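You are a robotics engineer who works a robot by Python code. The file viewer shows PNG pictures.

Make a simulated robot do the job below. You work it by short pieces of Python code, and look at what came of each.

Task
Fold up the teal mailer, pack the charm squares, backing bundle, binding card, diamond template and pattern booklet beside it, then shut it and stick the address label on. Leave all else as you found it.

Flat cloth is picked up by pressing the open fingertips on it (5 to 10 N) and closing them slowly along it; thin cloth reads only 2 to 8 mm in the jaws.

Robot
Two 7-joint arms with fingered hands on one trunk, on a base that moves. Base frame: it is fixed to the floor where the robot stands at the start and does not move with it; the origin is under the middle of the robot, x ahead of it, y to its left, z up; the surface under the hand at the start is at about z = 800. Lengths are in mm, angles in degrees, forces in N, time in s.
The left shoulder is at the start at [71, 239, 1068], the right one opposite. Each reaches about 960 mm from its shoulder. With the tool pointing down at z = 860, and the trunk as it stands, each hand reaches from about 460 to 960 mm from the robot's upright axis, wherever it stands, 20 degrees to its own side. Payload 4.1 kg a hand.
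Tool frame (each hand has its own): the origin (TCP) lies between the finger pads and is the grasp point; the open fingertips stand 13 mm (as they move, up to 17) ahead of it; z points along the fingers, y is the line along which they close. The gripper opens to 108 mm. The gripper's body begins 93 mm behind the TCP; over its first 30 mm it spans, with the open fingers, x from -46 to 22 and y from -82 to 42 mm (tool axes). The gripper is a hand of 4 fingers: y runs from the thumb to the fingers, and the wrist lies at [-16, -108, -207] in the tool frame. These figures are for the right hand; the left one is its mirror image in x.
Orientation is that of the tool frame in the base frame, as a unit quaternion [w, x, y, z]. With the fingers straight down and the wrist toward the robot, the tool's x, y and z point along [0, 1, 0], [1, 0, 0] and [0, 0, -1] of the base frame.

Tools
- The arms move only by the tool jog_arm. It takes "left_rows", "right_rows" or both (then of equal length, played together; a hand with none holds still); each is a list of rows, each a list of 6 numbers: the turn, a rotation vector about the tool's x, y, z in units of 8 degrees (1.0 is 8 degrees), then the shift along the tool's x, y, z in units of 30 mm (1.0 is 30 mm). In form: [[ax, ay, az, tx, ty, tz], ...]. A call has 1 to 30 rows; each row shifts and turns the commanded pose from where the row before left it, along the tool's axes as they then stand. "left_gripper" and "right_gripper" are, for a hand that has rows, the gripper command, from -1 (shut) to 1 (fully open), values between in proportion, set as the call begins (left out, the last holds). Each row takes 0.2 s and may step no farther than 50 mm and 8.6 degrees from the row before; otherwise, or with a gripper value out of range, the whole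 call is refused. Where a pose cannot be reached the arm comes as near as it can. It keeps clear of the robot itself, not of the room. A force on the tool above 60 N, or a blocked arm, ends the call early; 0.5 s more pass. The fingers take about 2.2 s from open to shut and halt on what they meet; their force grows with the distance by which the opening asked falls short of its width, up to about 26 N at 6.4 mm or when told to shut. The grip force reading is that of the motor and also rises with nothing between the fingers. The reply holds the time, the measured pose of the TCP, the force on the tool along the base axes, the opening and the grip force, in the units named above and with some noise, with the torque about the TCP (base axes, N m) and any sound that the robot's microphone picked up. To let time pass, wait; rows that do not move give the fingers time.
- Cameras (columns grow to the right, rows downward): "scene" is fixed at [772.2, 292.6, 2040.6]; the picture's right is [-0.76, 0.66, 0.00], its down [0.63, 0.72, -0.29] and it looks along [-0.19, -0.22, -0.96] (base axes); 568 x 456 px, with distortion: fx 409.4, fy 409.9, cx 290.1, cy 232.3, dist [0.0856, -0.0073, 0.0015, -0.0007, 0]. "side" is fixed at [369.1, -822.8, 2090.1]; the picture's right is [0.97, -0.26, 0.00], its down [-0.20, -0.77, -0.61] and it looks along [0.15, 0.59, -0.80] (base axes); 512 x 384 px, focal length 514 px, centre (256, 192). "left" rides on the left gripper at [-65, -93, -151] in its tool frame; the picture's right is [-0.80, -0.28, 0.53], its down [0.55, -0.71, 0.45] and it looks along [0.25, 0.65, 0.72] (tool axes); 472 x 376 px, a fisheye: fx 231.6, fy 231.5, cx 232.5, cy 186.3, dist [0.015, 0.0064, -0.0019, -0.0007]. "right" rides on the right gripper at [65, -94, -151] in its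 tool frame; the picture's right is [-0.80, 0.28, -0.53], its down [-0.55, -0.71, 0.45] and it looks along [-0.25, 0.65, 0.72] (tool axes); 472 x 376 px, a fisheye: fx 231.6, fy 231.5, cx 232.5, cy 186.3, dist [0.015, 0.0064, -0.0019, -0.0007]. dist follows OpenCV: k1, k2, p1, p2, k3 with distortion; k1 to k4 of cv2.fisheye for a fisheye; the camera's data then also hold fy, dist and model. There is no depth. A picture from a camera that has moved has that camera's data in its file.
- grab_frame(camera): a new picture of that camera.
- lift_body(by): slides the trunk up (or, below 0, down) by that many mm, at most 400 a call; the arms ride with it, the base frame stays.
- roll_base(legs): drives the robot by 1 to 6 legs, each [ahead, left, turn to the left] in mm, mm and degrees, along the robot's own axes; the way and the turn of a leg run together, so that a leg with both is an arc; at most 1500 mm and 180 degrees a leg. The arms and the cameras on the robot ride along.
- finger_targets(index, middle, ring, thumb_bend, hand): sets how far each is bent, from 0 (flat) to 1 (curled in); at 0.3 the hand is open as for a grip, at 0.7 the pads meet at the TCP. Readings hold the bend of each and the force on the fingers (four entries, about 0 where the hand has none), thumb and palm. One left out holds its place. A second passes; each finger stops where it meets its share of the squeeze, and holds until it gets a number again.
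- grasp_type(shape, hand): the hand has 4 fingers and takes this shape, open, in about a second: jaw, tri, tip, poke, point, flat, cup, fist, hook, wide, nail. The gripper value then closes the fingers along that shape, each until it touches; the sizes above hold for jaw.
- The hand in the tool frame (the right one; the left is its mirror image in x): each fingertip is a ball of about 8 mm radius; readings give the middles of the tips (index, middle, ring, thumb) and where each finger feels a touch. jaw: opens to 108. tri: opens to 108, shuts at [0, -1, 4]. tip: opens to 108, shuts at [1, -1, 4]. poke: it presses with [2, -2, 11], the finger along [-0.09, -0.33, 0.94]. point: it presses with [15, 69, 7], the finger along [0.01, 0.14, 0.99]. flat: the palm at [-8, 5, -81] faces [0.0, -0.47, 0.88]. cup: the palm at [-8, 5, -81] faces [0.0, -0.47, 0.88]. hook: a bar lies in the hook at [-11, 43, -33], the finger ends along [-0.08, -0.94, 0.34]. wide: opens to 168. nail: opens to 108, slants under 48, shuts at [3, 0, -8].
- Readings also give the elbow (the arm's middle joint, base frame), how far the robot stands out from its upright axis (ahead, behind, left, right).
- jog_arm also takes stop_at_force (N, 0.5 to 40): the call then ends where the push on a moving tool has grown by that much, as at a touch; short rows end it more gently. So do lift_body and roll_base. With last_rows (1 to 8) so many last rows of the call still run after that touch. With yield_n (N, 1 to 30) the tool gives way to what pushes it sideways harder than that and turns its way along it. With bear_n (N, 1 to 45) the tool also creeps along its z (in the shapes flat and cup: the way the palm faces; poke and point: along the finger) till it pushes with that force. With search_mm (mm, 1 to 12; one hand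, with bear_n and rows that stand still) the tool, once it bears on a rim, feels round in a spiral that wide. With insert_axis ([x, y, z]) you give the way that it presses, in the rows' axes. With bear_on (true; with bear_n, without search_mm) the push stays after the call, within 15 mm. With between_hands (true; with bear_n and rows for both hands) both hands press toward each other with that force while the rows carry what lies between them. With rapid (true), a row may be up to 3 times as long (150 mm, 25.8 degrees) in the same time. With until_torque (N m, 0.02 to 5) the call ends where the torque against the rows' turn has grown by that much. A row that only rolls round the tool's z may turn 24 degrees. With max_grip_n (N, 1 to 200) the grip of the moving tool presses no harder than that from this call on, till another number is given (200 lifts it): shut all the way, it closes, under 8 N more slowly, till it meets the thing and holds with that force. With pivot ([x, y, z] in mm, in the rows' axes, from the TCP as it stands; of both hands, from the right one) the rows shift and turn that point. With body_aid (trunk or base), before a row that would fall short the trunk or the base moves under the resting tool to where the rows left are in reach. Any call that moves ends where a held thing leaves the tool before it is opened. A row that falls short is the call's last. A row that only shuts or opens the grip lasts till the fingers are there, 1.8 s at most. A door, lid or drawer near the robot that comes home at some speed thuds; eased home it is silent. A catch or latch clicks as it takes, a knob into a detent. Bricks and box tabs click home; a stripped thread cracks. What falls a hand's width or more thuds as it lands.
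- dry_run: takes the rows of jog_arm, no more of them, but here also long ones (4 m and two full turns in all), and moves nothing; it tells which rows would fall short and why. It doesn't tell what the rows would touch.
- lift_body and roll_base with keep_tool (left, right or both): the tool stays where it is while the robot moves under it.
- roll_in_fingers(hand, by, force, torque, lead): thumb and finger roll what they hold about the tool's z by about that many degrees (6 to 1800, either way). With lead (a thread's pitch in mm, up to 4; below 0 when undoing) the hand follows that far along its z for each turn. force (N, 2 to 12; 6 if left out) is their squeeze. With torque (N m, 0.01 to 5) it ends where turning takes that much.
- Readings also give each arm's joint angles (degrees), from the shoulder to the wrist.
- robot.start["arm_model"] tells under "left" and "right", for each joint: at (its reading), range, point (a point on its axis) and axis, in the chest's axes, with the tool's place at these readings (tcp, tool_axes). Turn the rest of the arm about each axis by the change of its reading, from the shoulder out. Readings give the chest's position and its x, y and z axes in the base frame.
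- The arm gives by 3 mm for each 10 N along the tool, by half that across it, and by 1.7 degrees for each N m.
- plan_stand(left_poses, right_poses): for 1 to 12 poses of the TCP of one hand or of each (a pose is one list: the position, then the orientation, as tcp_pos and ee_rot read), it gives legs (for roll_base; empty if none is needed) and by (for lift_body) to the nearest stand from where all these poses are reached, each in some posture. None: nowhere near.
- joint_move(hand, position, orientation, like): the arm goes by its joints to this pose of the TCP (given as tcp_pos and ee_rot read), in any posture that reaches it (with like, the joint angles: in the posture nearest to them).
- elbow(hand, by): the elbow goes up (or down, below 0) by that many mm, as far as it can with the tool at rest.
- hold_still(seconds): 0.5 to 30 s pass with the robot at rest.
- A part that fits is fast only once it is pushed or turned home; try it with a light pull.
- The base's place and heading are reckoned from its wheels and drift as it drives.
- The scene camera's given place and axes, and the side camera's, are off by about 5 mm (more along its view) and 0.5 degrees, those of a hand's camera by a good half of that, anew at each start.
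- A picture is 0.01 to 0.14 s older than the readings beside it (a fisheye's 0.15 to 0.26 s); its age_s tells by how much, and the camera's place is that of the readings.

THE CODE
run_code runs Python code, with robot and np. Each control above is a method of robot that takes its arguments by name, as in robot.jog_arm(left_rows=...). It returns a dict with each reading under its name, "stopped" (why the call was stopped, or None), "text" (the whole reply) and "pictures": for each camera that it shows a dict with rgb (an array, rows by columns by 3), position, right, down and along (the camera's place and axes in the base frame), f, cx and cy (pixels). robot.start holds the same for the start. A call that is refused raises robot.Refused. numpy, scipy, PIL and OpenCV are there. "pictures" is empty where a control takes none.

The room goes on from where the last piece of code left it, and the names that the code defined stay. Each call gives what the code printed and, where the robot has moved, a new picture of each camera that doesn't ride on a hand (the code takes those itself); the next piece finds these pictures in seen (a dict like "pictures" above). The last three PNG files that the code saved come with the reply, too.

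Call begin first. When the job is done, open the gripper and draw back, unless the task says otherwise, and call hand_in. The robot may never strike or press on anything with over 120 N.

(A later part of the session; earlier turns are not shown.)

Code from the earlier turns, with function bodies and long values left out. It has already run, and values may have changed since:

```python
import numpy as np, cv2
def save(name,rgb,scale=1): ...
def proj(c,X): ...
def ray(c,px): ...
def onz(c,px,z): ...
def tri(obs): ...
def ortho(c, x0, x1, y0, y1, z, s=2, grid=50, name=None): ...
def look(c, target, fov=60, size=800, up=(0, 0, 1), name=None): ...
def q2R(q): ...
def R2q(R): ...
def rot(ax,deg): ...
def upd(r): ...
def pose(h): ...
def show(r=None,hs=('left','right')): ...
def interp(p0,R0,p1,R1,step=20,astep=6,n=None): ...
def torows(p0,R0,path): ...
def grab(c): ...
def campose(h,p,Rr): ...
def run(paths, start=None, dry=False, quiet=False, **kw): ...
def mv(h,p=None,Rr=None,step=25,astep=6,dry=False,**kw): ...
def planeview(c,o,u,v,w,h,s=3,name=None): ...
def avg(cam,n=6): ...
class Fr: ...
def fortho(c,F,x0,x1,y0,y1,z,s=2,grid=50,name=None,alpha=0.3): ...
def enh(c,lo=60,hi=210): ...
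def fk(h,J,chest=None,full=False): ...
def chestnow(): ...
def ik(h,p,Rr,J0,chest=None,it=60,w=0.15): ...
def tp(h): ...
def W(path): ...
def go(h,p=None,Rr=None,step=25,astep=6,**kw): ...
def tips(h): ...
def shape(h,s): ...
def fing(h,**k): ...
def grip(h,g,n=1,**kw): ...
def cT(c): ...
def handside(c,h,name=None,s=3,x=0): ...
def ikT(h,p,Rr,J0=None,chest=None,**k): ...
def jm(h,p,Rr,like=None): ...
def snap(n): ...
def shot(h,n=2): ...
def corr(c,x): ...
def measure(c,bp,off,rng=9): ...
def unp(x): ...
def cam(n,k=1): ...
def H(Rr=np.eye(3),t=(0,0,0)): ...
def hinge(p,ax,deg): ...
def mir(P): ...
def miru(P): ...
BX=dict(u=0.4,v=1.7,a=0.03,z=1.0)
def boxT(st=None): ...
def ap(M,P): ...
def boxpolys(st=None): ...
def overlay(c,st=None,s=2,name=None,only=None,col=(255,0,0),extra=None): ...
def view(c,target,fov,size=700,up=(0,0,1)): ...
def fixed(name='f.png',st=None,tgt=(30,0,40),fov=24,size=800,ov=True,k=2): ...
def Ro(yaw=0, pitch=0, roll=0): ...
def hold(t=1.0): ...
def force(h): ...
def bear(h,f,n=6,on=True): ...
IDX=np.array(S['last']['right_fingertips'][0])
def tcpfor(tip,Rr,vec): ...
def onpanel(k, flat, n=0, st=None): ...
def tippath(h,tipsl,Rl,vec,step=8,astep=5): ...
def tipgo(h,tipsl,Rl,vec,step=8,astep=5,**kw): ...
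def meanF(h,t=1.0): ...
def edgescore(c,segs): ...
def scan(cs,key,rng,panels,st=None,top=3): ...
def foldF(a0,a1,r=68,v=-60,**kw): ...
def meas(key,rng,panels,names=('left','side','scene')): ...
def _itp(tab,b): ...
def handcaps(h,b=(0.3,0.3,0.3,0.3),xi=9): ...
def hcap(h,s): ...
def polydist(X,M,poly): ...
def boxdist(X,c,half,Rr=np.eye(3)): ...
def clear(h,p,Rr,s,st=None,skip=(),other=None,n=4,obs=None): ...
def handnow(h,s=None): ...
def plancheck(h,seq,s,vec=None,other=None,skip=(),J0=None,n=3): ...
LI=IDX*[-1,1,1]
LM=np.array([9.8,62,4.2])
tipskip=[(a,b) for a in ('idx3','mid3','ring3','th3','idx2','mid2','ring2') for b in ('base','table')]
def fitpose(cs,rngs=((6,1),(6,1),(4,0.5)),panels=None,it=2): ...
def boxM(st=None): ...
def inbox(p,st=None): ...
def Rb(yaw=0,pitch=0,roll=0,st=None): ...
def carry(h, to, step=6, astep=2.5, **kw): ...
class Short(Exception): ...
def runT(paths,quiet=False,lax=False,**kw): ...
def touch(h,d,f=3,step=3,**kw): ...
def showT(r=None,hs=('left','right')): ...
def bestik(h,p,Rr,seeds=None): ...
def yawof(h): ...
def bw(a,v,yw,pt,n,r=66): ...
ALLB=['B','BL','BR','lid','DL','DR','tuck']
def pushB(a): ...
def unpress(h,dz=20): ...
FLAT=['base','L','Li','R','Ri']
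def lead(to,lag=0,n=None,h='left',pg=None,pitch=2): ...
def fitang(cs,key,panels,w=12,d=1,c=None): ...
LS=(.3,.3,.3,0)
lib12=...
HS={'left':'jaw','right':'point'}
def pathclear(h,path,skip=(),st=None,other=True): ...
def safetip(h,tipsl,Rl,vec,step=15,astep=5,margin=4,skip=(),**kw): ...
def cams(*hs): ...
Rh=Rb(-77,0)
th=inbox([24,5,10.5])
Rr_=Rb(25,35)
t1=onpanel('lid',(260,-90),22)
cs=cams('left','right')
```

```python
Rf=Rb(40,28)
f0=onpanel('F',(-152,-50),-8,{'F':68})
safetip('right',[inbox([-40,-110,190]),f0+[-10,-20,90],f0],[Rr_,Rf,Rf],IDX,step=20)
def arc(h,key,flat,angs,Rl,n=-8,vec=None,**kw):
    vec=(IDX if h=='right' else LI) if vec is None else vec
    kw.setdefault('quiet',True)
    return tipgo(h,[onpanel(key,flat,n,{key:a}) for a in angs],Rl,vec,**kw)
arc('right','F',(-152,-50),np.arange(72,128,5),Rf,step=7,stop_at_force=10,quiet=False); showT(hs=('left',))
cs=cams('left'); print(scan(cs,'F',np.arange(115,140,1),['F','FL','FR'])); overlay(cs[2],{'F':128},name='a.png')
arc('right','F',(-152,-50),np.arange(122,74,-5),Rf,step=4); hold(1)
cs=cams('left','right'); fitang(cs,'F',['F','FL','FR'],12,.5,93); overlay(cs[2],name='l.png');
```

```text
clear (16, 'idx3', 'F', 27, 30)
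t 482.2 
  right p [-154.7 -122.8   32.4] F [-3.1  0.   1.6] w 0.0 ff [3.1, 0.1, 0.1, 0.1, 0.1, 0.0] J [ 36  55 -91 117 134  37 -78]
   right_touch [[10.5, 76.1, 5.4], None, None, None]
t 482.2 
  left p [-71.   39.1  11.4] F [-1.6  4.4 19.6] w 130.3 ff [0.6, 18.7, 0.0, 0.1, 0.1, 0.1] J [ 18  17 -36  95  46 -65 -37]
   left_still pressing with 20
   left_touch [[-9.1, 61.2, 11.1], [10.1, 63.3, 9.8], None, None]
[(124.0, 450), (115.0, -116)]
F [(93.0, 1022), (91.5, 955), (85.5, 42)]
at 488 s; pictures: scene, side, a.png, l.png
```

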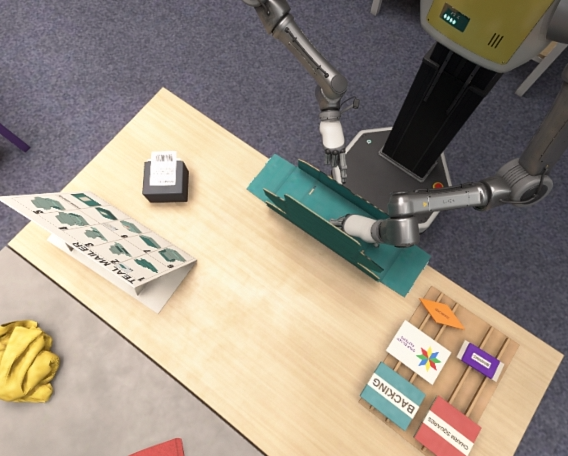

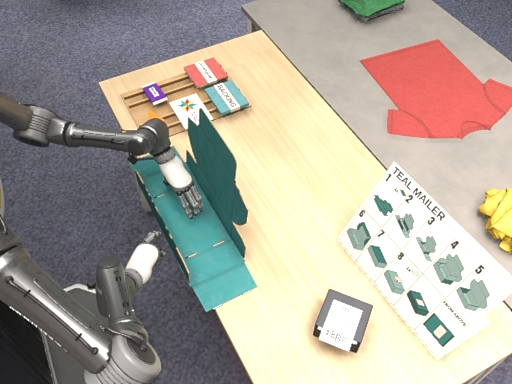

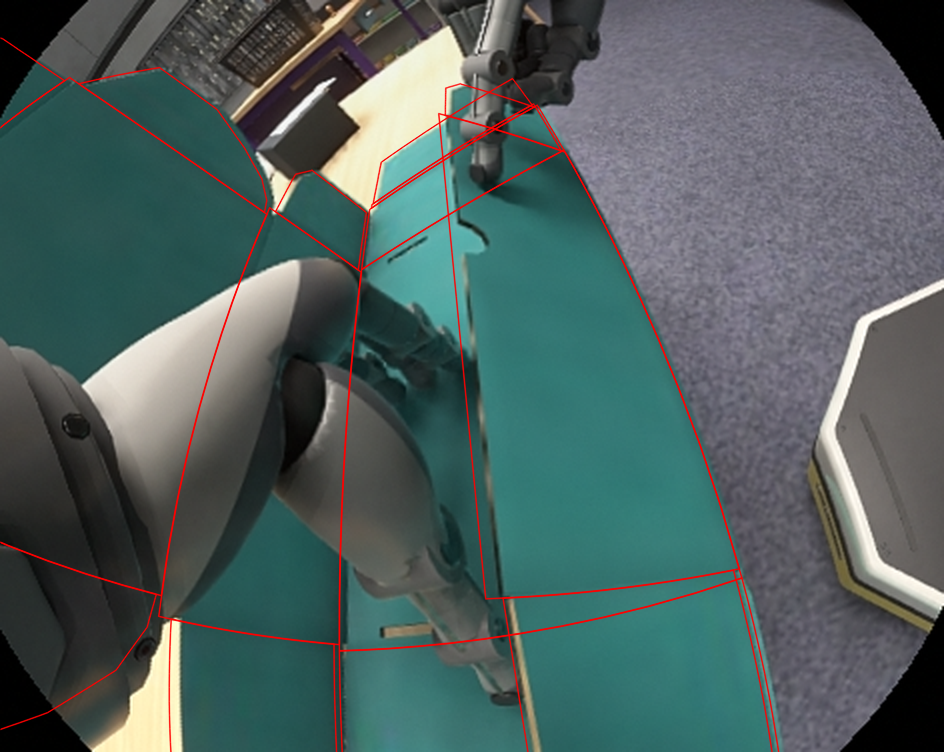

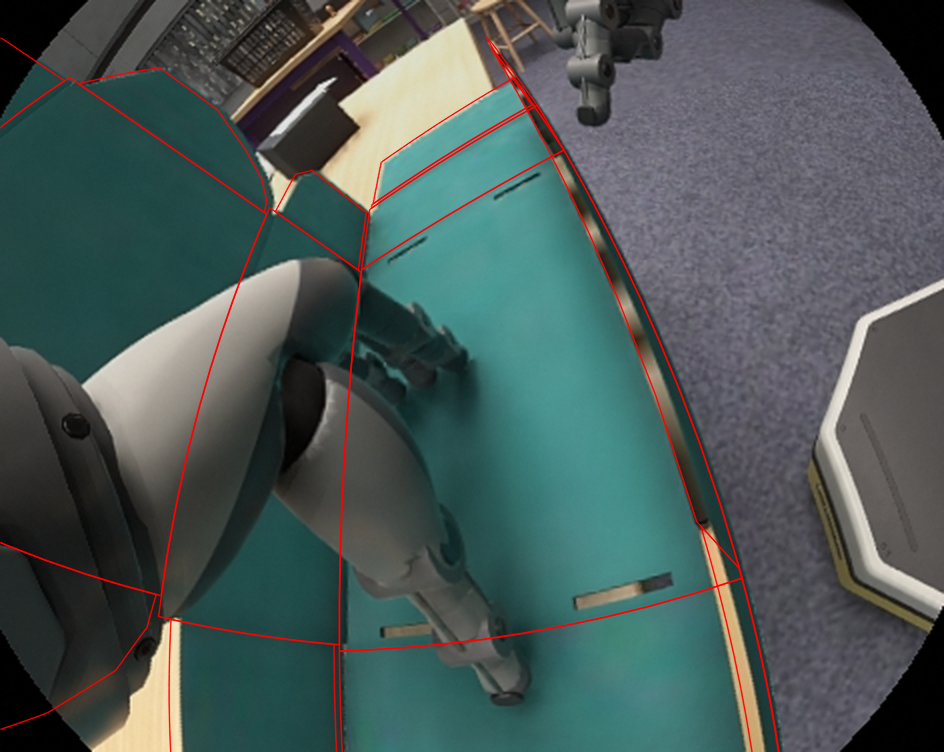

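```python
BX['F']=92.
def earseq(k,angs,r=62,hgt=36,n=-8):
    sg=1 if k[1]=='L' else -1; fr=k[0]=='F'; out=[]
    for a in angs:
        st={k:a}; t=onpanel(k,((-1 if fr else 1)*(84+hgt),sg*(125+r)),n,st)
        yw=np.interp(a,[0,40,100,130],[40,50,90,95]) if fr else np.interp(a,[-10,0,40,90,130],[112,112,105,85,72])
        out.append((t,Rb(-sg*yw,25),st))
    return out
seq=earseq('FR',[-12,0,20,40,60,80,100,122]); plancheck('right',seq,'point',IDX,other=handnow('left',LS),skip=[('idx3','FR')])
seq=earseq('BR',[-12,0,20,40,60,80,100,122]); plancheck('right',seq,'point',IDX,other=handnow('left',LS),skip=[('idx3','BR')],J0=[55,40,-70,95,85,-40,-45])
showT()
```

```text
[-169 -209   39] [(1, 'idx2', 'FR'), (32, 'idx3', 'R'), (41, 'idx3', 'Rs')] [ 17  69 -78 116 113  23 -64] 0.0 28
[-156 -211   38] [(3, 'idx2', 'FR'), (28, 'idx3', 'R'), (35, 'idx3', 'Rs')] [ 17  68 -76 115 113  21 -63] 0.0 29
[-134 -210   38] [(4, 'idx2', 'FR'), (27, 'idx3', 'R'), (33, 'th2', 'Ri')] [ 15  66 -69 110 102  11 -54] 0.0 34
[-114 -201   37] [(5, 'idx2', 'FR'), (22, 'th2', 'Ri'), (23, 'th2', 'Rs')] [ 14  63 -68 105  62   8 -19] 0.0 39
[ -99 -185   36] [(5, 'idx2', 'FR'), (21, 'th2', 'Ri'), (21, 'th2', 'Rs')] [ 31  61 -90  90  28  24  17] 0.0 54
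[ -90 -166   36] [(5, 'idx2', 'FR'), (20, 'th2', 'R'), (21, 'th2', 'Rs')] [ 35  54 -88  72  -1  40  41] 0.0 59
[ -87 -144   36] [(5, 'idx2', 'FR'), (20, 'th2', 'R'), (24, 'th2', 'table')] [ 36  45 -80  55 -21  57  51] 0.0 53
[ -94 -121   36] [(4, 'idx2', 'FR'), (21, 'th2', 'R'), (24, 'th2', 'table')] [ 35  41 -74  53 -30  61  54] 0.0 51
[  43 -202   35] [(-12, 'wrist', 'disp'), (-2, 'idx2', 'BR'), (23, 'th2', 'table')] [  56   21  -23   12   90  -99 -125] 87.9 10
[  31 -205   37] [(-13, 'wrist', 'disp'), (0, 'idx2', 'BR'), (25, 'th2', 'table')] [  56   21  -23   12   90 -100 -126] 78.7 10
[   9 -205   39] [(-4, 'wrist', 'disp'), (2, 'idx2', 'BR'), (27, 'th2', 'table')] [  54   21  -20   12   90  -99 -125] 55.3 10
[ -11 -197   42] [(3, 'idx2', 'BR'), (13, 'wrist', 'disp'), (26, 'th2', 'Ri')] [  53   21  -18   12   90  -97 -124] 31.4 10
[ -27 -183   43] [(4, 'idx2', 'BR'), (28, 'th2', 'Ri'), (28, 'th2', 'Rs')] [  52   20   -3    8   80  -94 -124] 0.0 6
[ -38 -164   45] [(5, 'idx2', 'BR'), (29, 'th2', 'R'), (30, 'th2', 'Rs')] [ 168   47   -2    4   70  -63 -170] 1553.6 2
[ -41 -143   45] [(5, 'idx2', 'BR'), (29, 'th2', 'R'), (33, 'th2', 'table')] [ 168   69    1    4   70   -3 -170] 1625.2 2
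[ -36 -119   44] [(5, 'idx2', 'BR'), (29, 'palm', 'DR'), (29, 'th2', 'R')] [ -64  145   70    4  162 -113 -170] 904.0 2
t 487.5 
  left p [-70.9  39.1  11.4] F [-0.1  3.7 20. ] w 130.3 ff [0.5, 18.7, 0.0, 0.0, 0.0, 0.0] J [ 18  17 -36  95  46 -65 -37]
  right p [-210.5 -124.2   30.7] F [-0.   0.3 -1.4] w 103.5 ff [0.0, 0.0, 0.1, 0.0, 0.0, 0.0] J [ 32  57 -93 123 132  42 -81]
   left_still pressing with 20
   left_touch [[-8.1, 61.2, 10.5], [9.6, 63.5, 11.2], None, None]
at 488 s; pictures: none, as the robot has not moved
```

```python
def earseq(k,angs,r=62,hgt=36,n=-8):
    sg=1 if k[1]=='L' else -1; fr=k[0]=='F'; out=[]
    for a in angs:
        st={k:a}; t=onpanel(k,((-1 if fr else 1)*(84+hgt),sg*(125+r)),n,st)
        yw=np.interp(a,[0,40,100,130],[35,45,75,85]) if fr else np.interp(a,[-10,0,40,90,130],[94,94,90,72,65])
        pt=np.interp(a,[0,130],[25,20]) if fr else np.interp(a,[0,40,90],[2,5,15])
        out.append((t,Rb(-sg*yw,pt),st))
    return out
def playseq(h,seq,**kw):
    kw.setdefault('quiet',True)
    return tipgo(h,[s[0] for s in seq],[s[1] for s in seq],IDX if h=='right' else LI,**kw)
s0=earseq('FR',[-15])[0]
safetip('right',[s0[0]+[-10,30,10],s0[0]],s0[1],IDX,step=12)
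playseq('right',earseq('FR',np.arange(-10,61,10)),step=6,astep=4,stop_at_force=8,quiet=False)
cs=cams('left'); fitang(cs,'FR',['FR'],15,1,60); fitang(cs,'F',['F','FL'],10,.5); overlay(cs[2],name='a.png')
playseq('right',earseq('FR',list(np.arange(70,121,10))+[123]),step=6,astep=4,stop_at_force=8,quiet=False)
cs=cams('left'); fitang(cs,'FR',['FR'],15,1,122); fitang(cs,'F',['F','FL'],10,.5); overlay(cs[2],name='b.png')
playseq('right',earseq('FR',np.arange(115,64,-10)),step=4,astep=4); hold(1)
cs=cams('left','right'); fitang(cs,'FR',['FR'],20,1,90); fitang(cs,'F',['F','FL'],10,.5); overlay(cs[2],name='l.png');
```

```text
clear (14, 'idx3', 'FR', 14, 15)
t 494.6 
  right p [-118.2 -246.4   11. ] F [-0.8 -0.5  1. ] w 0.0 ff [0.8, 0.0, 0.0, 0.1, 0.0, 0.0] J [ 36  65 -92 104  78  15 -26]
   right_touch [[20.2, 73.4, 6.0], None, None, None]
FR [(63.0, 249)]
F [(92.5, 782), (91.0, 710), (85.0, 19)]
t 498.0 
  right p [ -84.  -185.6   11.2] F [ 0.4 -1.  -0.7] w 0.0 ff [0.9, 0.1, 0.1, 0.0, 0.0, 0.0] J [  62   49 -128   85   44   36   11]
   right_touch [[19.7, 74.1, 5.7], None, None, None]
FR [(126.0, 203), (107.0, -137)]
F [(89.5, 870), (88.0, 774), (84.5, 46)]
FR [(81.0, 416)]
F [(86.5, 795), (88.0, 776), (83.0, 215)]
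at 503 s; pictures: scene, side, a.png, b.png, l.png
```

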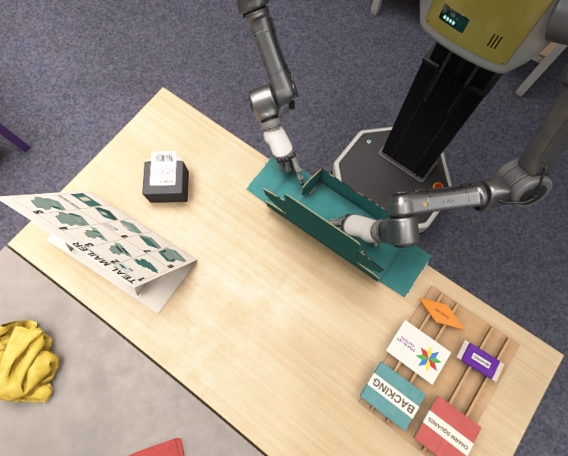

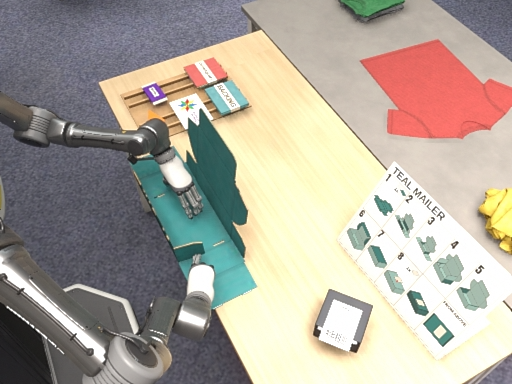

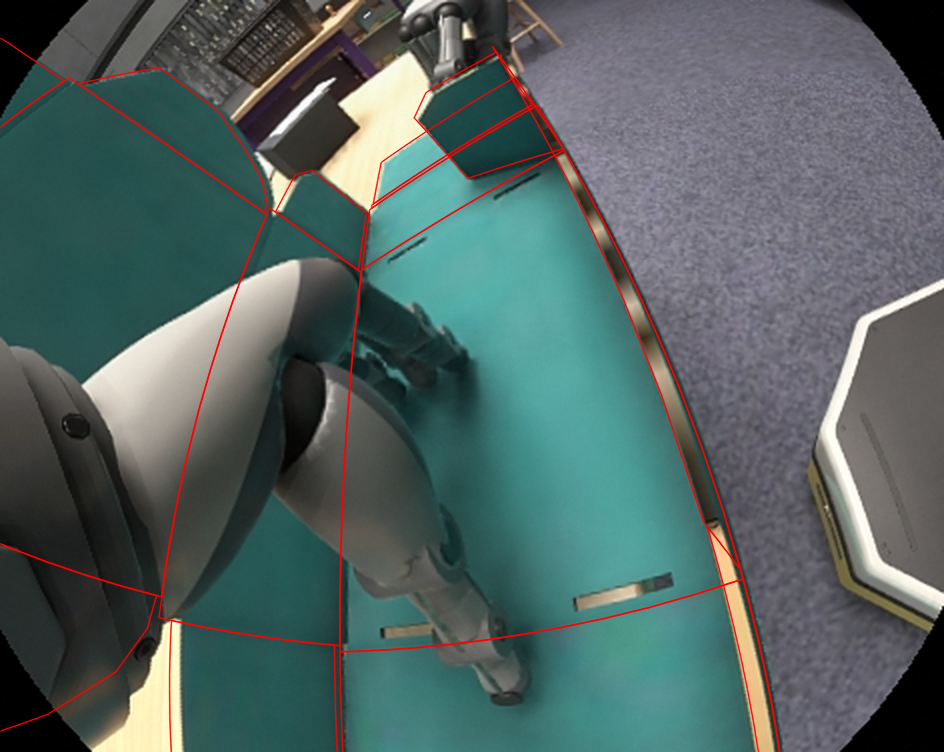

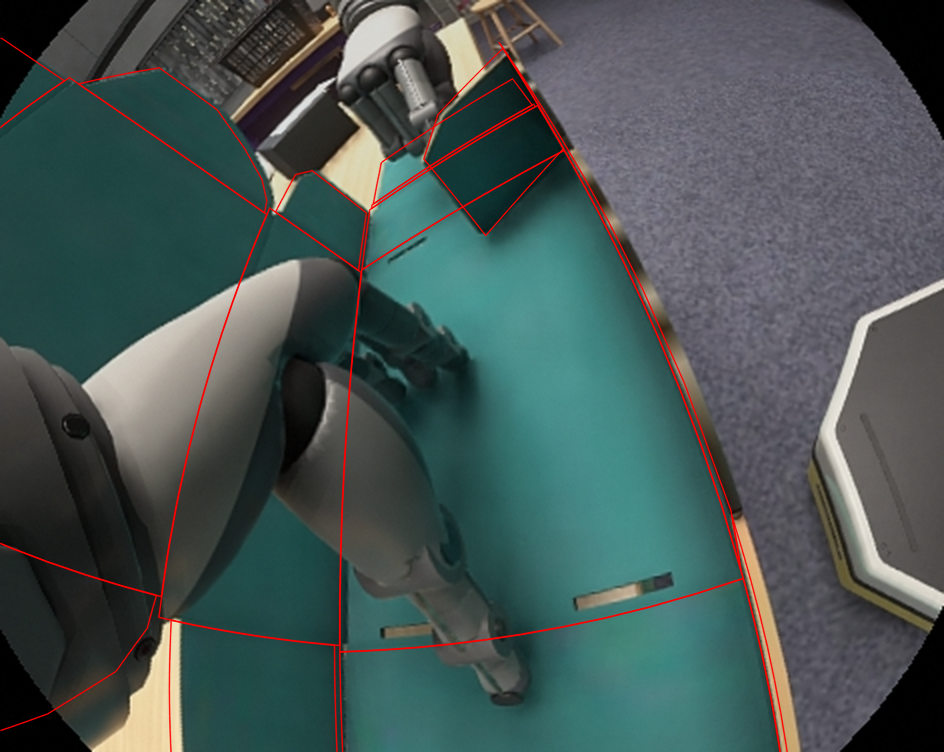

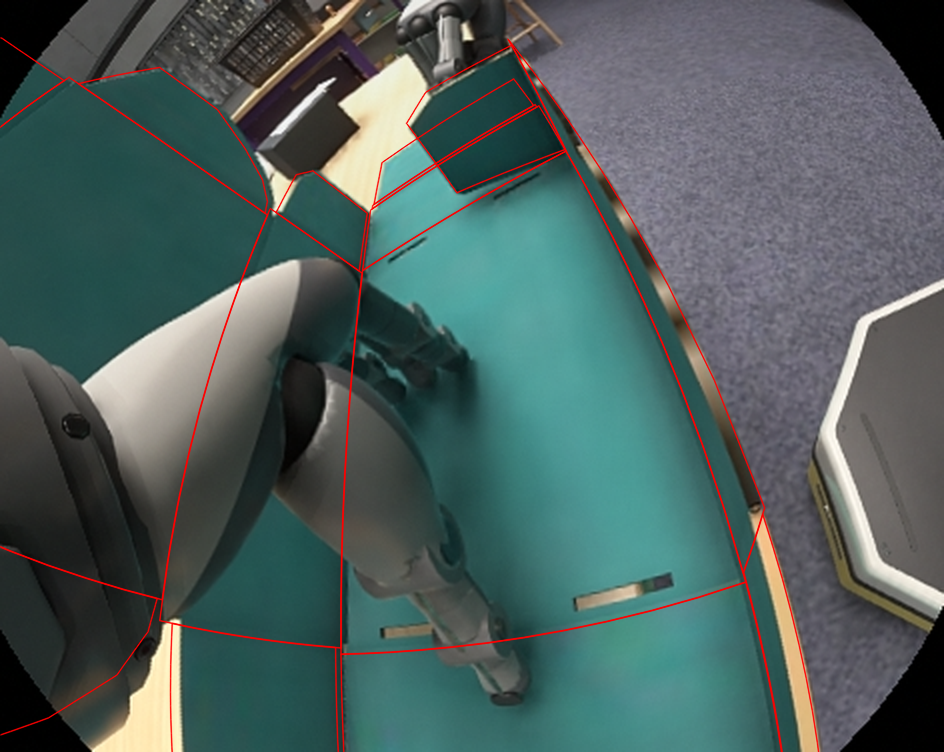

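```python
playseq('right',earseq('FR',list(np.arange(70,131,10))+[134],hgt=27),step=7,astep=4,stop_at_force=8)
cs=cams('left'); fitang(cs,'FR',['FR'],12,1,136)
playseq('right',earseq('FR',np.arange(125,69,-10),hgt=27),step=4,astep=4); hold(1)
cs=cams('left','right'); fitang(cs,'F',['F','FL'],10,.5); fitang(cs,'FR',['FR'],15,1,90); overlay(cs[2],name='a.png');
seq=earseq('BR',[-14,0,20,40,60,80,100,122,135],hgt=30); plancheck('right',seq,'point',IDX,other=handnow('left',LS),skip=[('idx3','BR')])
```

```text
FR [(133.0, 142), (140.0, 88)]
F [(87.5, 705), (85.5, 667), (78.0, -325)]
FR [(95.0, 344)]
[  45 -201   29] [(-7, 'idx1', 'BR'), (22, 'idx3', 'table'), (29, 'idx3', 'R')] [  56   27 -115   10   -5   73   53] 0.1 8
[  30 -205   31] [(-5, 'idx1', 'BR'), (22, 'idx3', 'R'), (23, 'idx3', 'table')] [ 53  34 -88  23 -34  68  59] 0.0 21
[   9 -205   33] [(-2, 'idx2', 'BR'), (22, 'idx3', 'R'), (26, 'idx3', 'table')] [ 48  40 -77  36 -44  64  65] 0.0 34
[ -12 -197   36] [(-1, 'idx2', 'BR'), (25, 'idx3', 'R'), (28, 'idx3', 'table')] [ 44  43 -72  45 -48  60  69] 0.0 43
[ -28 -183   37] [(1, 'idx2', 'BR'), (26, 'idx3', 'R'), (30, 'idx3', 'table')] [ 38  47 -68  56 -47  52  74] 0.0 54
[ -38 -164   39] [(2, 'idx2', 'BR'), (28, 'idx3', 'R'), (31, 'idx3', 'base')] [ 32  49 -65  64 -45  43  77] 0.0 62
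[ -42 -143   39] [(3, 'idx2', 'BR'), (23, 'idx2', 'FR'), (28, 'idx3', 'R')] [ 29  49 -65  70 -44  35  79] 0.0 68
[ -37 -119   38] [(3, 'idx2', 'BR'), (21, 'idx1', 'FR'), (27, 'idx3', 'base')] [ 30  49 -68  73 -44  27  83] 0.0 71
[ -30 -107   37] [(3, 'idx2', 'BR'), (23, 'th3', 'FR'), (26, 'idx3', 'base')] [ 32  48 -71  74 -42  24  84] 0.0 70
at 512 s; pictures: scene, side, a.png
```

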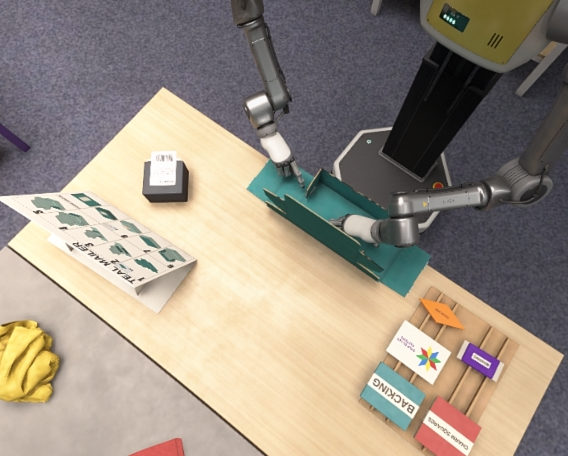

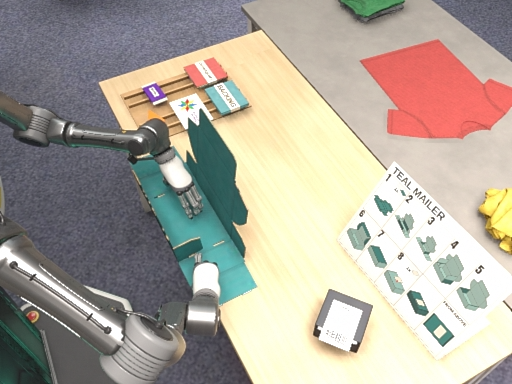

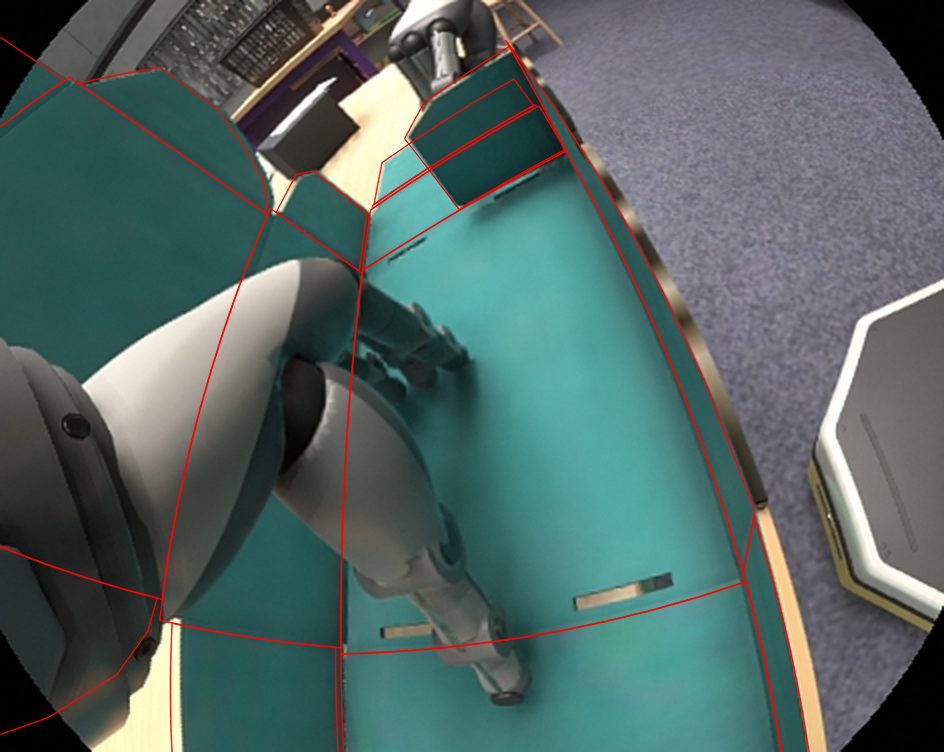

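```python
BX['F']=86.
def earseq(k,angs,r=62,hgt=30,n=-8):
    sg=1 if k[1]=='L' else -1; fr=k[0]=='F'; out=[]
    for a in angs:
        st={k:a}; t=onpanel(k,((-1 if fr else 1)*(84+hgt),sg*(125+r+(0 if fr else np.interp(a,[0,60],[5,0])))),n,st)
        yw=np.interp(a,[0,40,100,130],[35,45,75,85]) if fr else np.interp(a,[-10,0,40,90,130],[85,85,85,72,65])
        pt=np.interp(a,[0,130],[25,20]) if fr else np.interp(a,[0,40,90],[6,8,15])
        out.append((t,Rb(-sg*yw,pt),st))
    return out
s0=earseq('BR',[-13])[0]
pre=[inbox([0,-235,40]),inbox([100,-240,35]),s0[0]]; Rs=[Rb(75,15),s0[1],s0[1]]
r=tipgo('right',pre,Rs,IDX,step=20,dry=True)
safetip('right',pre,Rs,IDX,step=15,margin=0,quiet=False)
playseq('right',earseq('BR',np.arange(-5,61,10)),step=6,astep=4,stop_at_force=8,quiet=False)
cs=cams('left'); fitang(cs,'B',['B','BL','lid','DL','DR','tuck'],10,.5,90); fitang(cs,'BR',['BR'],20,1,60);  overlay(cs[2],name='a.png')
playseq('right',earseq('BR',list(np.arange(65,126,10))+[130]),step=6,astep=4,stop_at_force=8,quiet=False)
cs=cams('left'); fitang(cs,'B',['B','BL','lid','DL','DR','tuck'],10,.5,90); fitang(cs,'BR',['BR'],15,1,132);  overlay(cs[2],name='b.png')
playseq('right',earseq('BR',np.arange(125,64,-10)),step=4,astep=4); hold(1)
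cs=cams('left','right'); fitang(cs,'B',['B','BL','lid','DL','DR','tuck'],10,.5,90); fitang(cs,'BR',['BR'],20,1,90); overlay(cs[2],name='l.png');
```

```text
every row is in reach
right fingertips at the last pose, as now bent (base frame): [[545.0, -81.0, 829.0], [582.0, -158.0, 882.0], [599.0, -158.0, 889.0], [554.0, -116.0, 854.0]]
clear (7, 'idx1', 'BR', 25, 26)
t 516.2 
  right p [  56.3 -274.4   23.2] F [0.  0.5 0.2] w 0.1 ff [0.0, 0.1, 0.0, 0.0, 0.0, 0.0] J [  60   38 -124   38   12   56   50]
t 520.1 
  right p [ -19.3 -255.5   25. ] F [ 1.2 -0.8  0.3] w 103.6 ff [1.1, 0.1, 0.1, 0.0, 0.1, 0.0] J [  58   52 -115   68    9   37   45]
   right_touch [[20.2, 74.7, 3.9], None, None, None]
B [(91.5, 1850), (98.0, 761), (96.0, 448)]
BR [(54.0, 145), (59.0, 133)]
t 525.1 
  right p [ -48.6 -177.1   10.6] F [-0.6 -2.   0.4] w 0.4 ff [1.0, 0.0, 0.0, 0.1, 0.0, 0.1] J [ 43  53 -95  85  14  12  39]
   right_touch [[11.2, 75.7, 6.4], None, None, None]
B [(90.5, 2227), (96.0, 1109), (85.0, -19)]
BR [(134.0, 217), (147.0, 10)]
B [(89.0, 2434), (94.0, 1555), (82.5, -169)]
BR [(91.0, 197), (99.0, 134), (71.0, -168)]
at 531 s; pictures: scene, side, a.png, b.png, l.png
```

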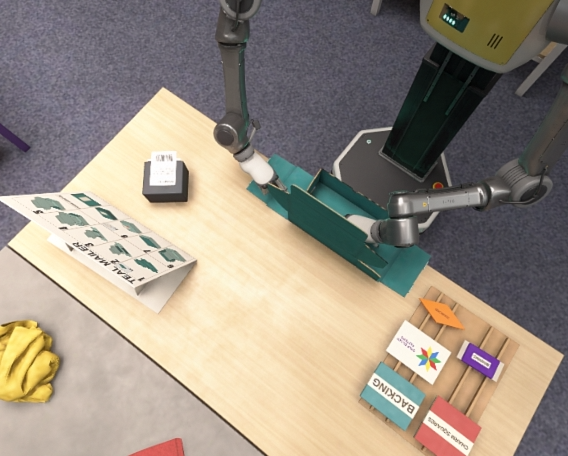

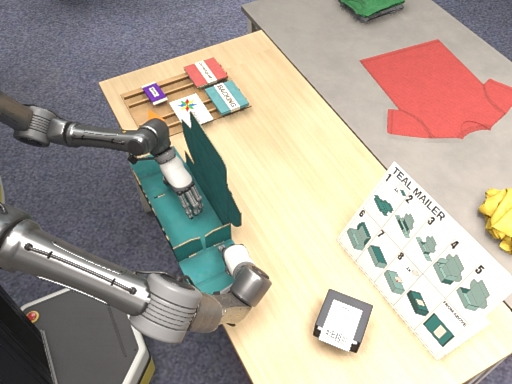

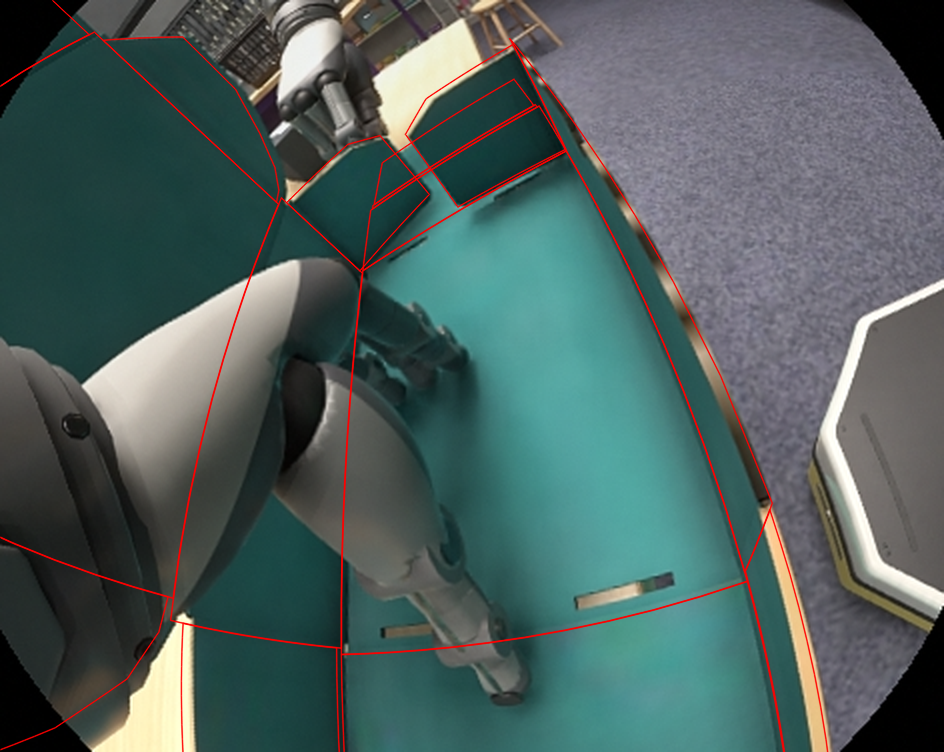

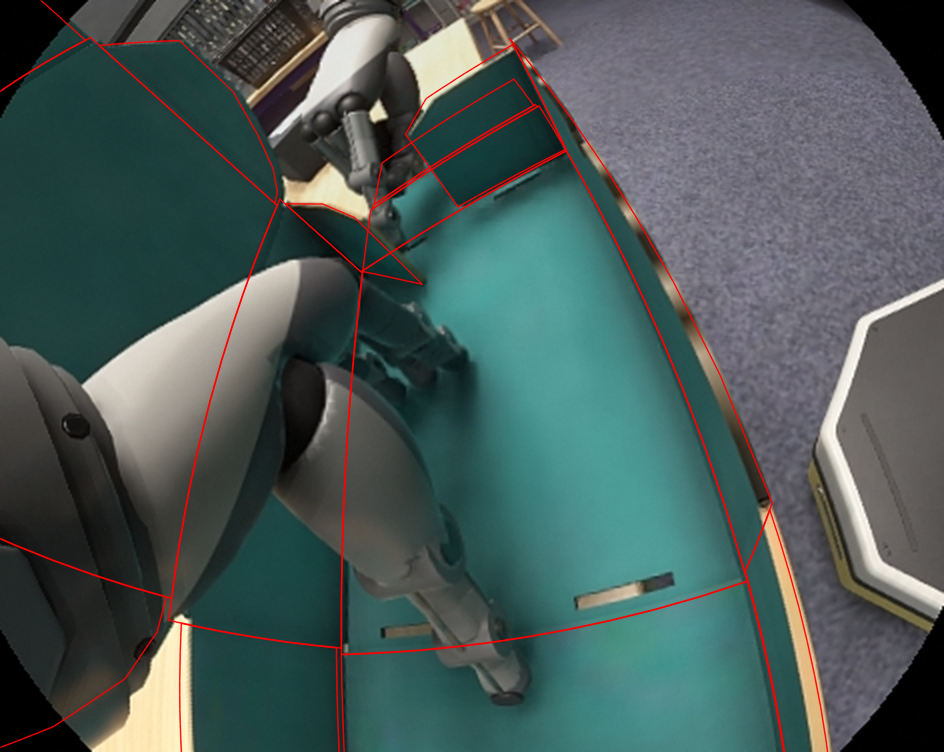

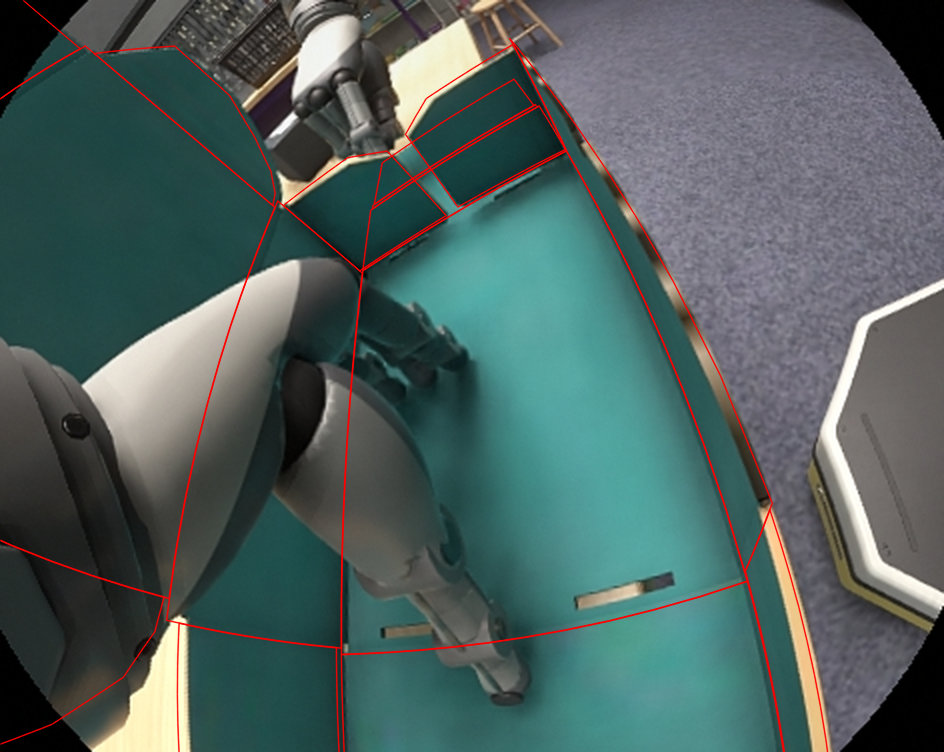

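```python
Rt=Rb(70,-12)
tin=inbox([-24,-100,58])
safetip('right',[inbox([30,-175,110]),inbox([-15,-100,125]),tin],[Rb(70,5),Rt,Rt],IDX,step=12,margin=2)
tipgo('right',[inbox([-24,-116,58])],Rt,IDX,step=3,quiet=True)
cs=cams('left'); fitang(cs,'FR',['FR'],10,1,90); overlay(cs[2],name='a.png')
tipgo('right',[tin,tin+[0,0,70]],Rt,IDX,step=6,quiet=True)
Rf=Rb(40,20); f0=onpanel('F',(-152,-60),-8,{'F':76})
safetip('right',[inbox([-115,-85,125]),f0],Rf,IDX,step=12)
arc('right','F',(-152,-60),[82,88,92],Rf,step=3); arc('right','F',(-152,-60),[85,74],Rf,step=4)
cs=cams('left','right'); fitang(cs,'F',['F','FL'],8,.5,88); fitang(cs,'FR',['FR'],10,1,90);  overlay(cs[2],name='l.png')
def sideseq(k,tab):
    sg=1 if k=='L' else -1; out=[]
    for a,u,r,n,yw,pt in tab:
        st={k:a}; out.append((onpanel(k,(u,sg*(128+r)),n,st),Rb(-sg*yw,pt),st))
    return out
ST=[(0,-130,68,-24,35,78),(0,-68,68,-24,35,78),(0,-68,68,-8,35,78),(15,-68,68,-8,38,72),(30,-66,68,-8,45,62),(45,-58,68,-8,55,52),(60,-45,68,-8,65,42),(75,-30,68,-8,72,35),(89,-20,68,-8,75,30)]
plancheck('right',sideseq('R',ST),'point',IDX,other=handnow('left',LS),skip=[('idx3','R')])
```

```text
clear (3, 'th3', 'FR', 23, 24)
FR [(96.0, 25), (88.0, 5)]
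clear (9, 'idx3', 'F', 17, 18)
F [(91.0, 899), (92.5, 890), (86.0, 0)]
FR [(87.0, 68), (92.0, 33), (100.0, -63)]
[-195 -221  -22] [(46, 'idx3', 'Rs'), (49, 'idx3', 'Ri'), (50, 'idx2', 'R')] [  12   19  -36    5 -162 -105  170] 141.7 2
[-133 -220  -22] [(12, 'idx3', 'table'), (13, 'idx2', 'R'), (14, 'idx2', 'Rs')] [  16   19  -32    6 -162 -100  170] 158.6 2
[-133 -220   -6] [(-3, 'idx2', 'R'), (-1, 'idx2', 'Rs'), (2, 'idx2', 'Ri')] [  13   22  -35   16 -162  -95  170] 141.4 2
[-133 -219   12] [(-2, 'idx2', 'R'), (0, 'idx2', 'Rs'), (3, 'idx2', 'Ri')] [  21   26  -91   16 -120  -98  170] 109.3 2
[-131 -214   29] [(-1, 'idx2', 'R'), (0, 'idx2', 'Rs'), (2, 'idx2', 'Ri')] [  33   38 -119   41 -104  -91  170] 73.8 2
[-123 -205   44] [(0, 'idx2', 'R'), (1, 'idx2', 'Rs'), (3, 'idx2', 'Ri')] [  47   42 -134   53 -104  -84  170] 72.7 2
[-111 -192   57] [(2, 'idx2', 'R'), (3, 'idx2', 'Rs'), (5, 'idx2', 'Ri')] [  60   41 -145   59 -104  -78  170] 85.5 2
[ -96 -176   66] [(4, 'idx2', 'R'), (5, 'idx2', 'Rs'), (7, 'idx2', 'Ri')] [  68   40 -145   63 -110  -71  170] 107.3 2
[ -87 -159   70] [(-1, 'idx3', 'FR'), (6, 'idx2', 'R'), (7, 'idx3', 'Rs')] [  73   39 -145   67 -111  -65  170] 119.3 2
at 548 s; pictures: scene, side, a.png, l.png
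```

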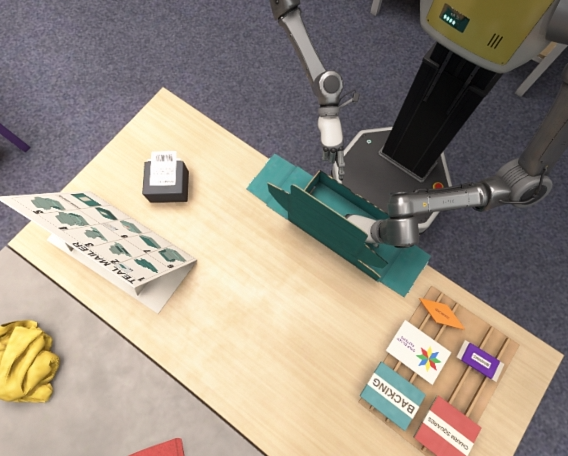

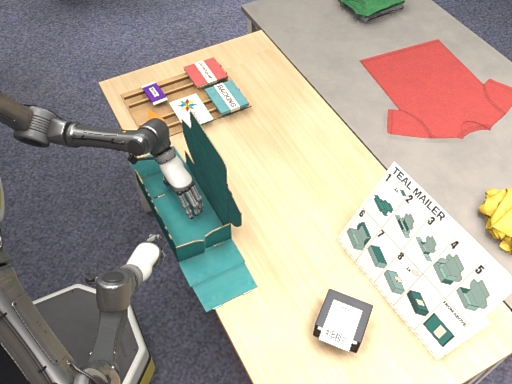

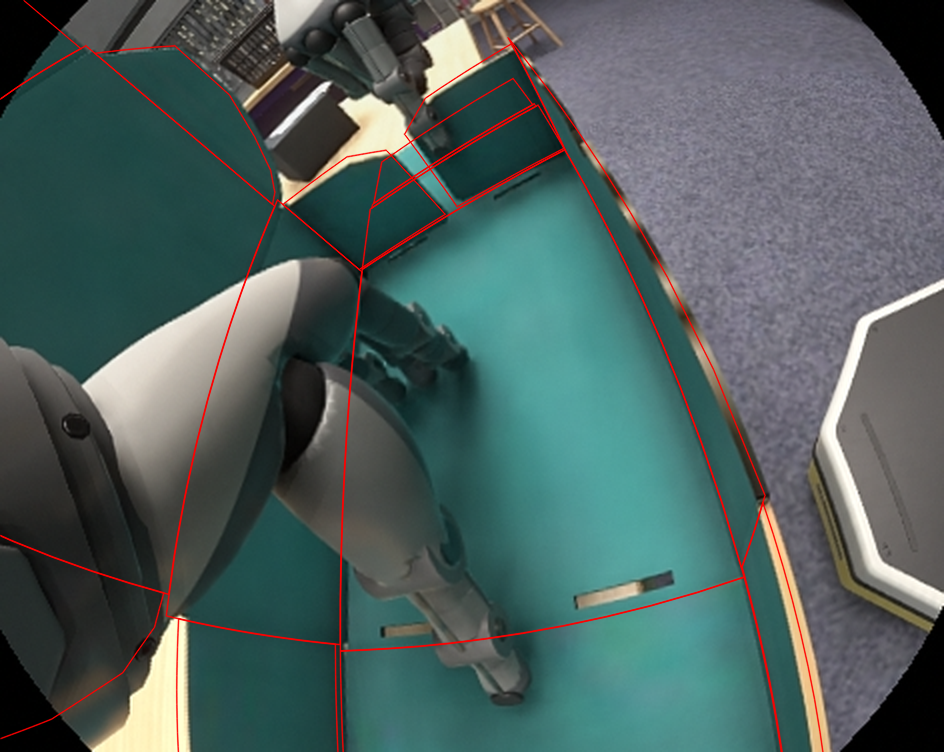

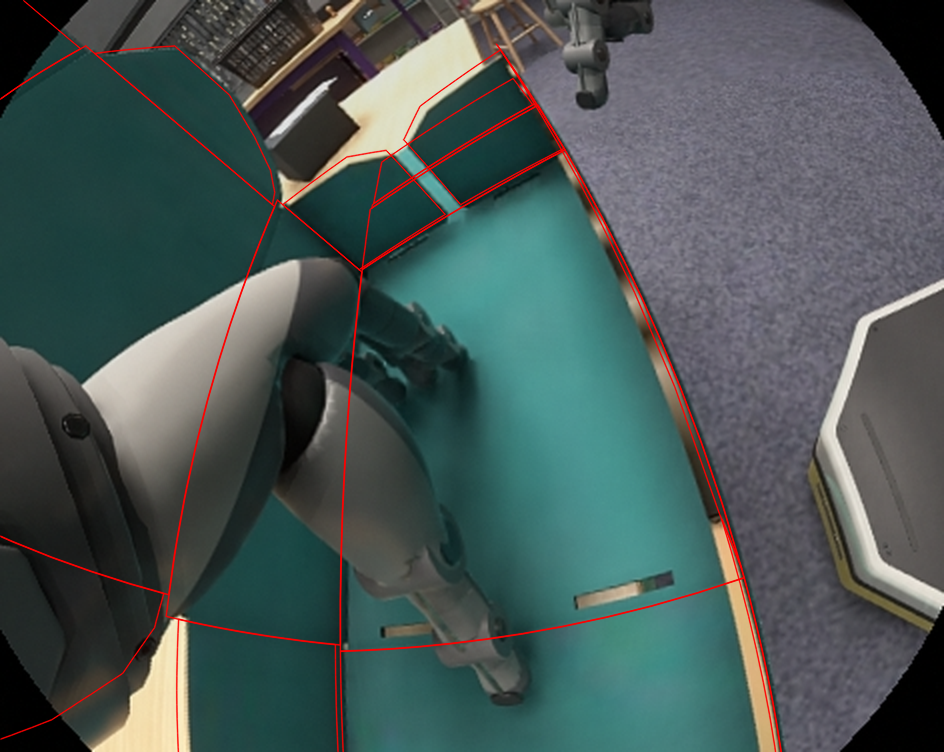

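```python
BX['F']=91.5;BX['FR']=89
showT(hs=('right',))
ST=[(0,-135,68,40,35,45),(0,-130,68,-26,35,52),(0,-68,68,-26,35,52),(0,-68,68,-8,35,52),(15,-68,68,-8,38,52),(30,-66,68,-8,45,50),(45,-58,68,-8,55,46),(60,-45,68,-8,62,42),(75,-30,68,-8,70,35),(88,-20,68,-8,72,30)]
seq=sideseq('R',ST)
plancheck('right',seq,'point',IDX,other=handnow('left',LS),skip=[('idx3','R')],J0=[0,40,-45,100,0,20,20])
tipgo('right',[s[0] for s in seq],[s[1] for s in seq],IDX,step=40,astep=15,dry=True);
```

```text
t 548.2 
  right p [-216.9 -139.1   39.5] F [ 0.2 -1.4 -0.7] w 0.1 ff [0.0, 0.0, 0.1, 0.0, 0.0, 0.0] J [ 14  57 -80 110 -54 -26  98]
[-200 -222   42] [(59, 'idx3', 'Rs'), (61, 'idx3', 'Ri'), (65, 'idx2', 'R')] [-21  41 -36  92   9  31  11] 0.0 45
[-195 -221  -24] [(46, 'idx3', 'Rs'), (48, 'idx2', 'R'), (50, 'idx3', 'Ri')] [-11  34 -46  67  15  52   6] 0.0 55
[-133 -220  -24] [(5, 'idx2', 'R'), (5, 'idx2', 'Rs'), (7, 'idx2', 'Ri')] [ -4  33 -48  62  18  51   8] 0.0 56
[-133 -220   -6] [(-11, 'idx2', 'R'), (-7, 'idx2', 'Rs'), (-1, 'idx2', 'Ri')] [ -5  35 -47  68  19  48   7] 0.0 58
[-133 -219   12] [(-8, 'idx2', 'R'), (-7, 'idx2', 'Rs'), (-3, 'idx2', 'Ri')] [ -5  38 -49  72  19  47   8] 0.0 61
[-131 -214   29] [(-4, 'idx2', 'R'), (-4, 'idx2', 'Rs'), (-3, 'idx2', 'Ri')] [ -1  43 -53  74  16  46  14] 0.0 65
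[-123 -205   44] [(-1, 'idx2', 'R'), (0, 'idx2', 'Rs'), (1, 'idx2', 'Ri')] [  6  48 -58  74   9  46  24] 0.0 69
[-111 -192   57] [(2, 'idx2', 'R'), (2, 'idx2', 'Rs'), (5, 'idx2', 'Ri')] [ 11  50 -61  73   1  46  33] 0.0 69
[ -96 -176   66] [(4, 'idx2', 'R'), (5, 'idx2', 'Rs'), (7, 'idx2', 'Ri')] [ 19  52 -65  72 -10  45  44] 0.0 70
[ -87 -160   70] [(3, 'idx3', 'FR'), (5, 'idx2', 'R'), (6, 'idx2', 'Rs')] [ 22  53 -65  74 -18  41  53] 0.0 70
every row is in reach
right fingertips at the last pose, as now bent (base frame): [[407.0, -61.0, 871.0], [425.0, -159.0, 886.0], [441.0, -165.0, 891.0], [408.0, -105.0, 879.0]]
at 548 s; pictures: scene, side
```

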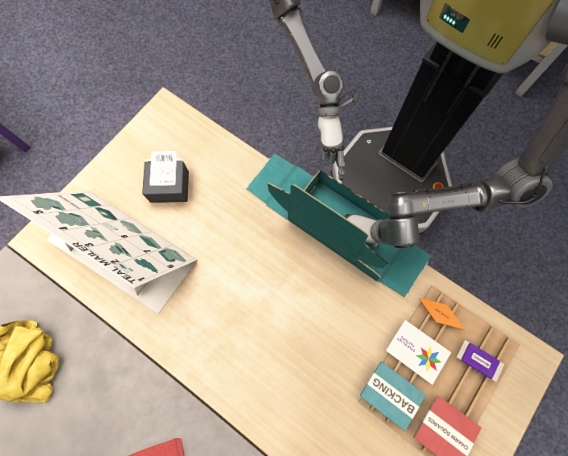

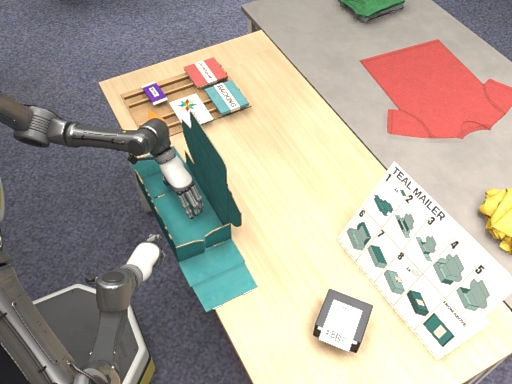

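```python
playseq('right',seq[:1],step=15); playseq('right',seq[1:3],step=10,stop_at_force=4)
playseq('right',seq[3:8],step=6,astep=3,stop_at_force=12,quiet=False)
cs=cams('left'); fitang(cs,'R',['R','Rs','Ri'],15,1,60); print(scan(cs,'Rs',np.arange(-20,30,1),['Ri'])); overlay(cs[2],name='a.png')
playseq('right',seq[8:],step=5,astep=3,stop_at_force=8,quiet=False,lax=True)
cs=cams('left'); fitang(cs,'R',['R','Rs','Ri'],12,1,86); overlay(cs[2],name='l.png'); fixed(tgt=(-70,-100,60),fov=20)
```

```text
t 553.4 
  right p [-219.6 -260.1  -53.7] F [-0.4  0.7  0. ] w 0.1 ff [0.1, 0.1, 0.0, 0.0, 0.0, 0.1] J [  31   44 -125   60  -94  -85  172]
   right hand out of reach, approached as far as the arm can row 6 (row 6: joint 7 at its end (1 is at the shoulder); short by 12.0 mm and 1.0 degrees)
Traceback (most recent call last):
  File "code55", line 2, in <module>
    playseq('right',seq[:1],step=15); playseq('right',seq[1:3],step=10,stop_at_force=4)
                                      ~~~~~~~^^^^^^^^^^^^^^^^^^^^^^^^^^^^^^^^^^^^^^^^^^
  File "code50", line 12, in playseq
    return tipgo(h,[s[0] for s in seq],[s[1] for s in seq],IDX if h=='right' else LI,**kw)
Short: ('right', np.float64(66.9), np.float64(1.8))
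at 553 s; pictures: scene, side
```

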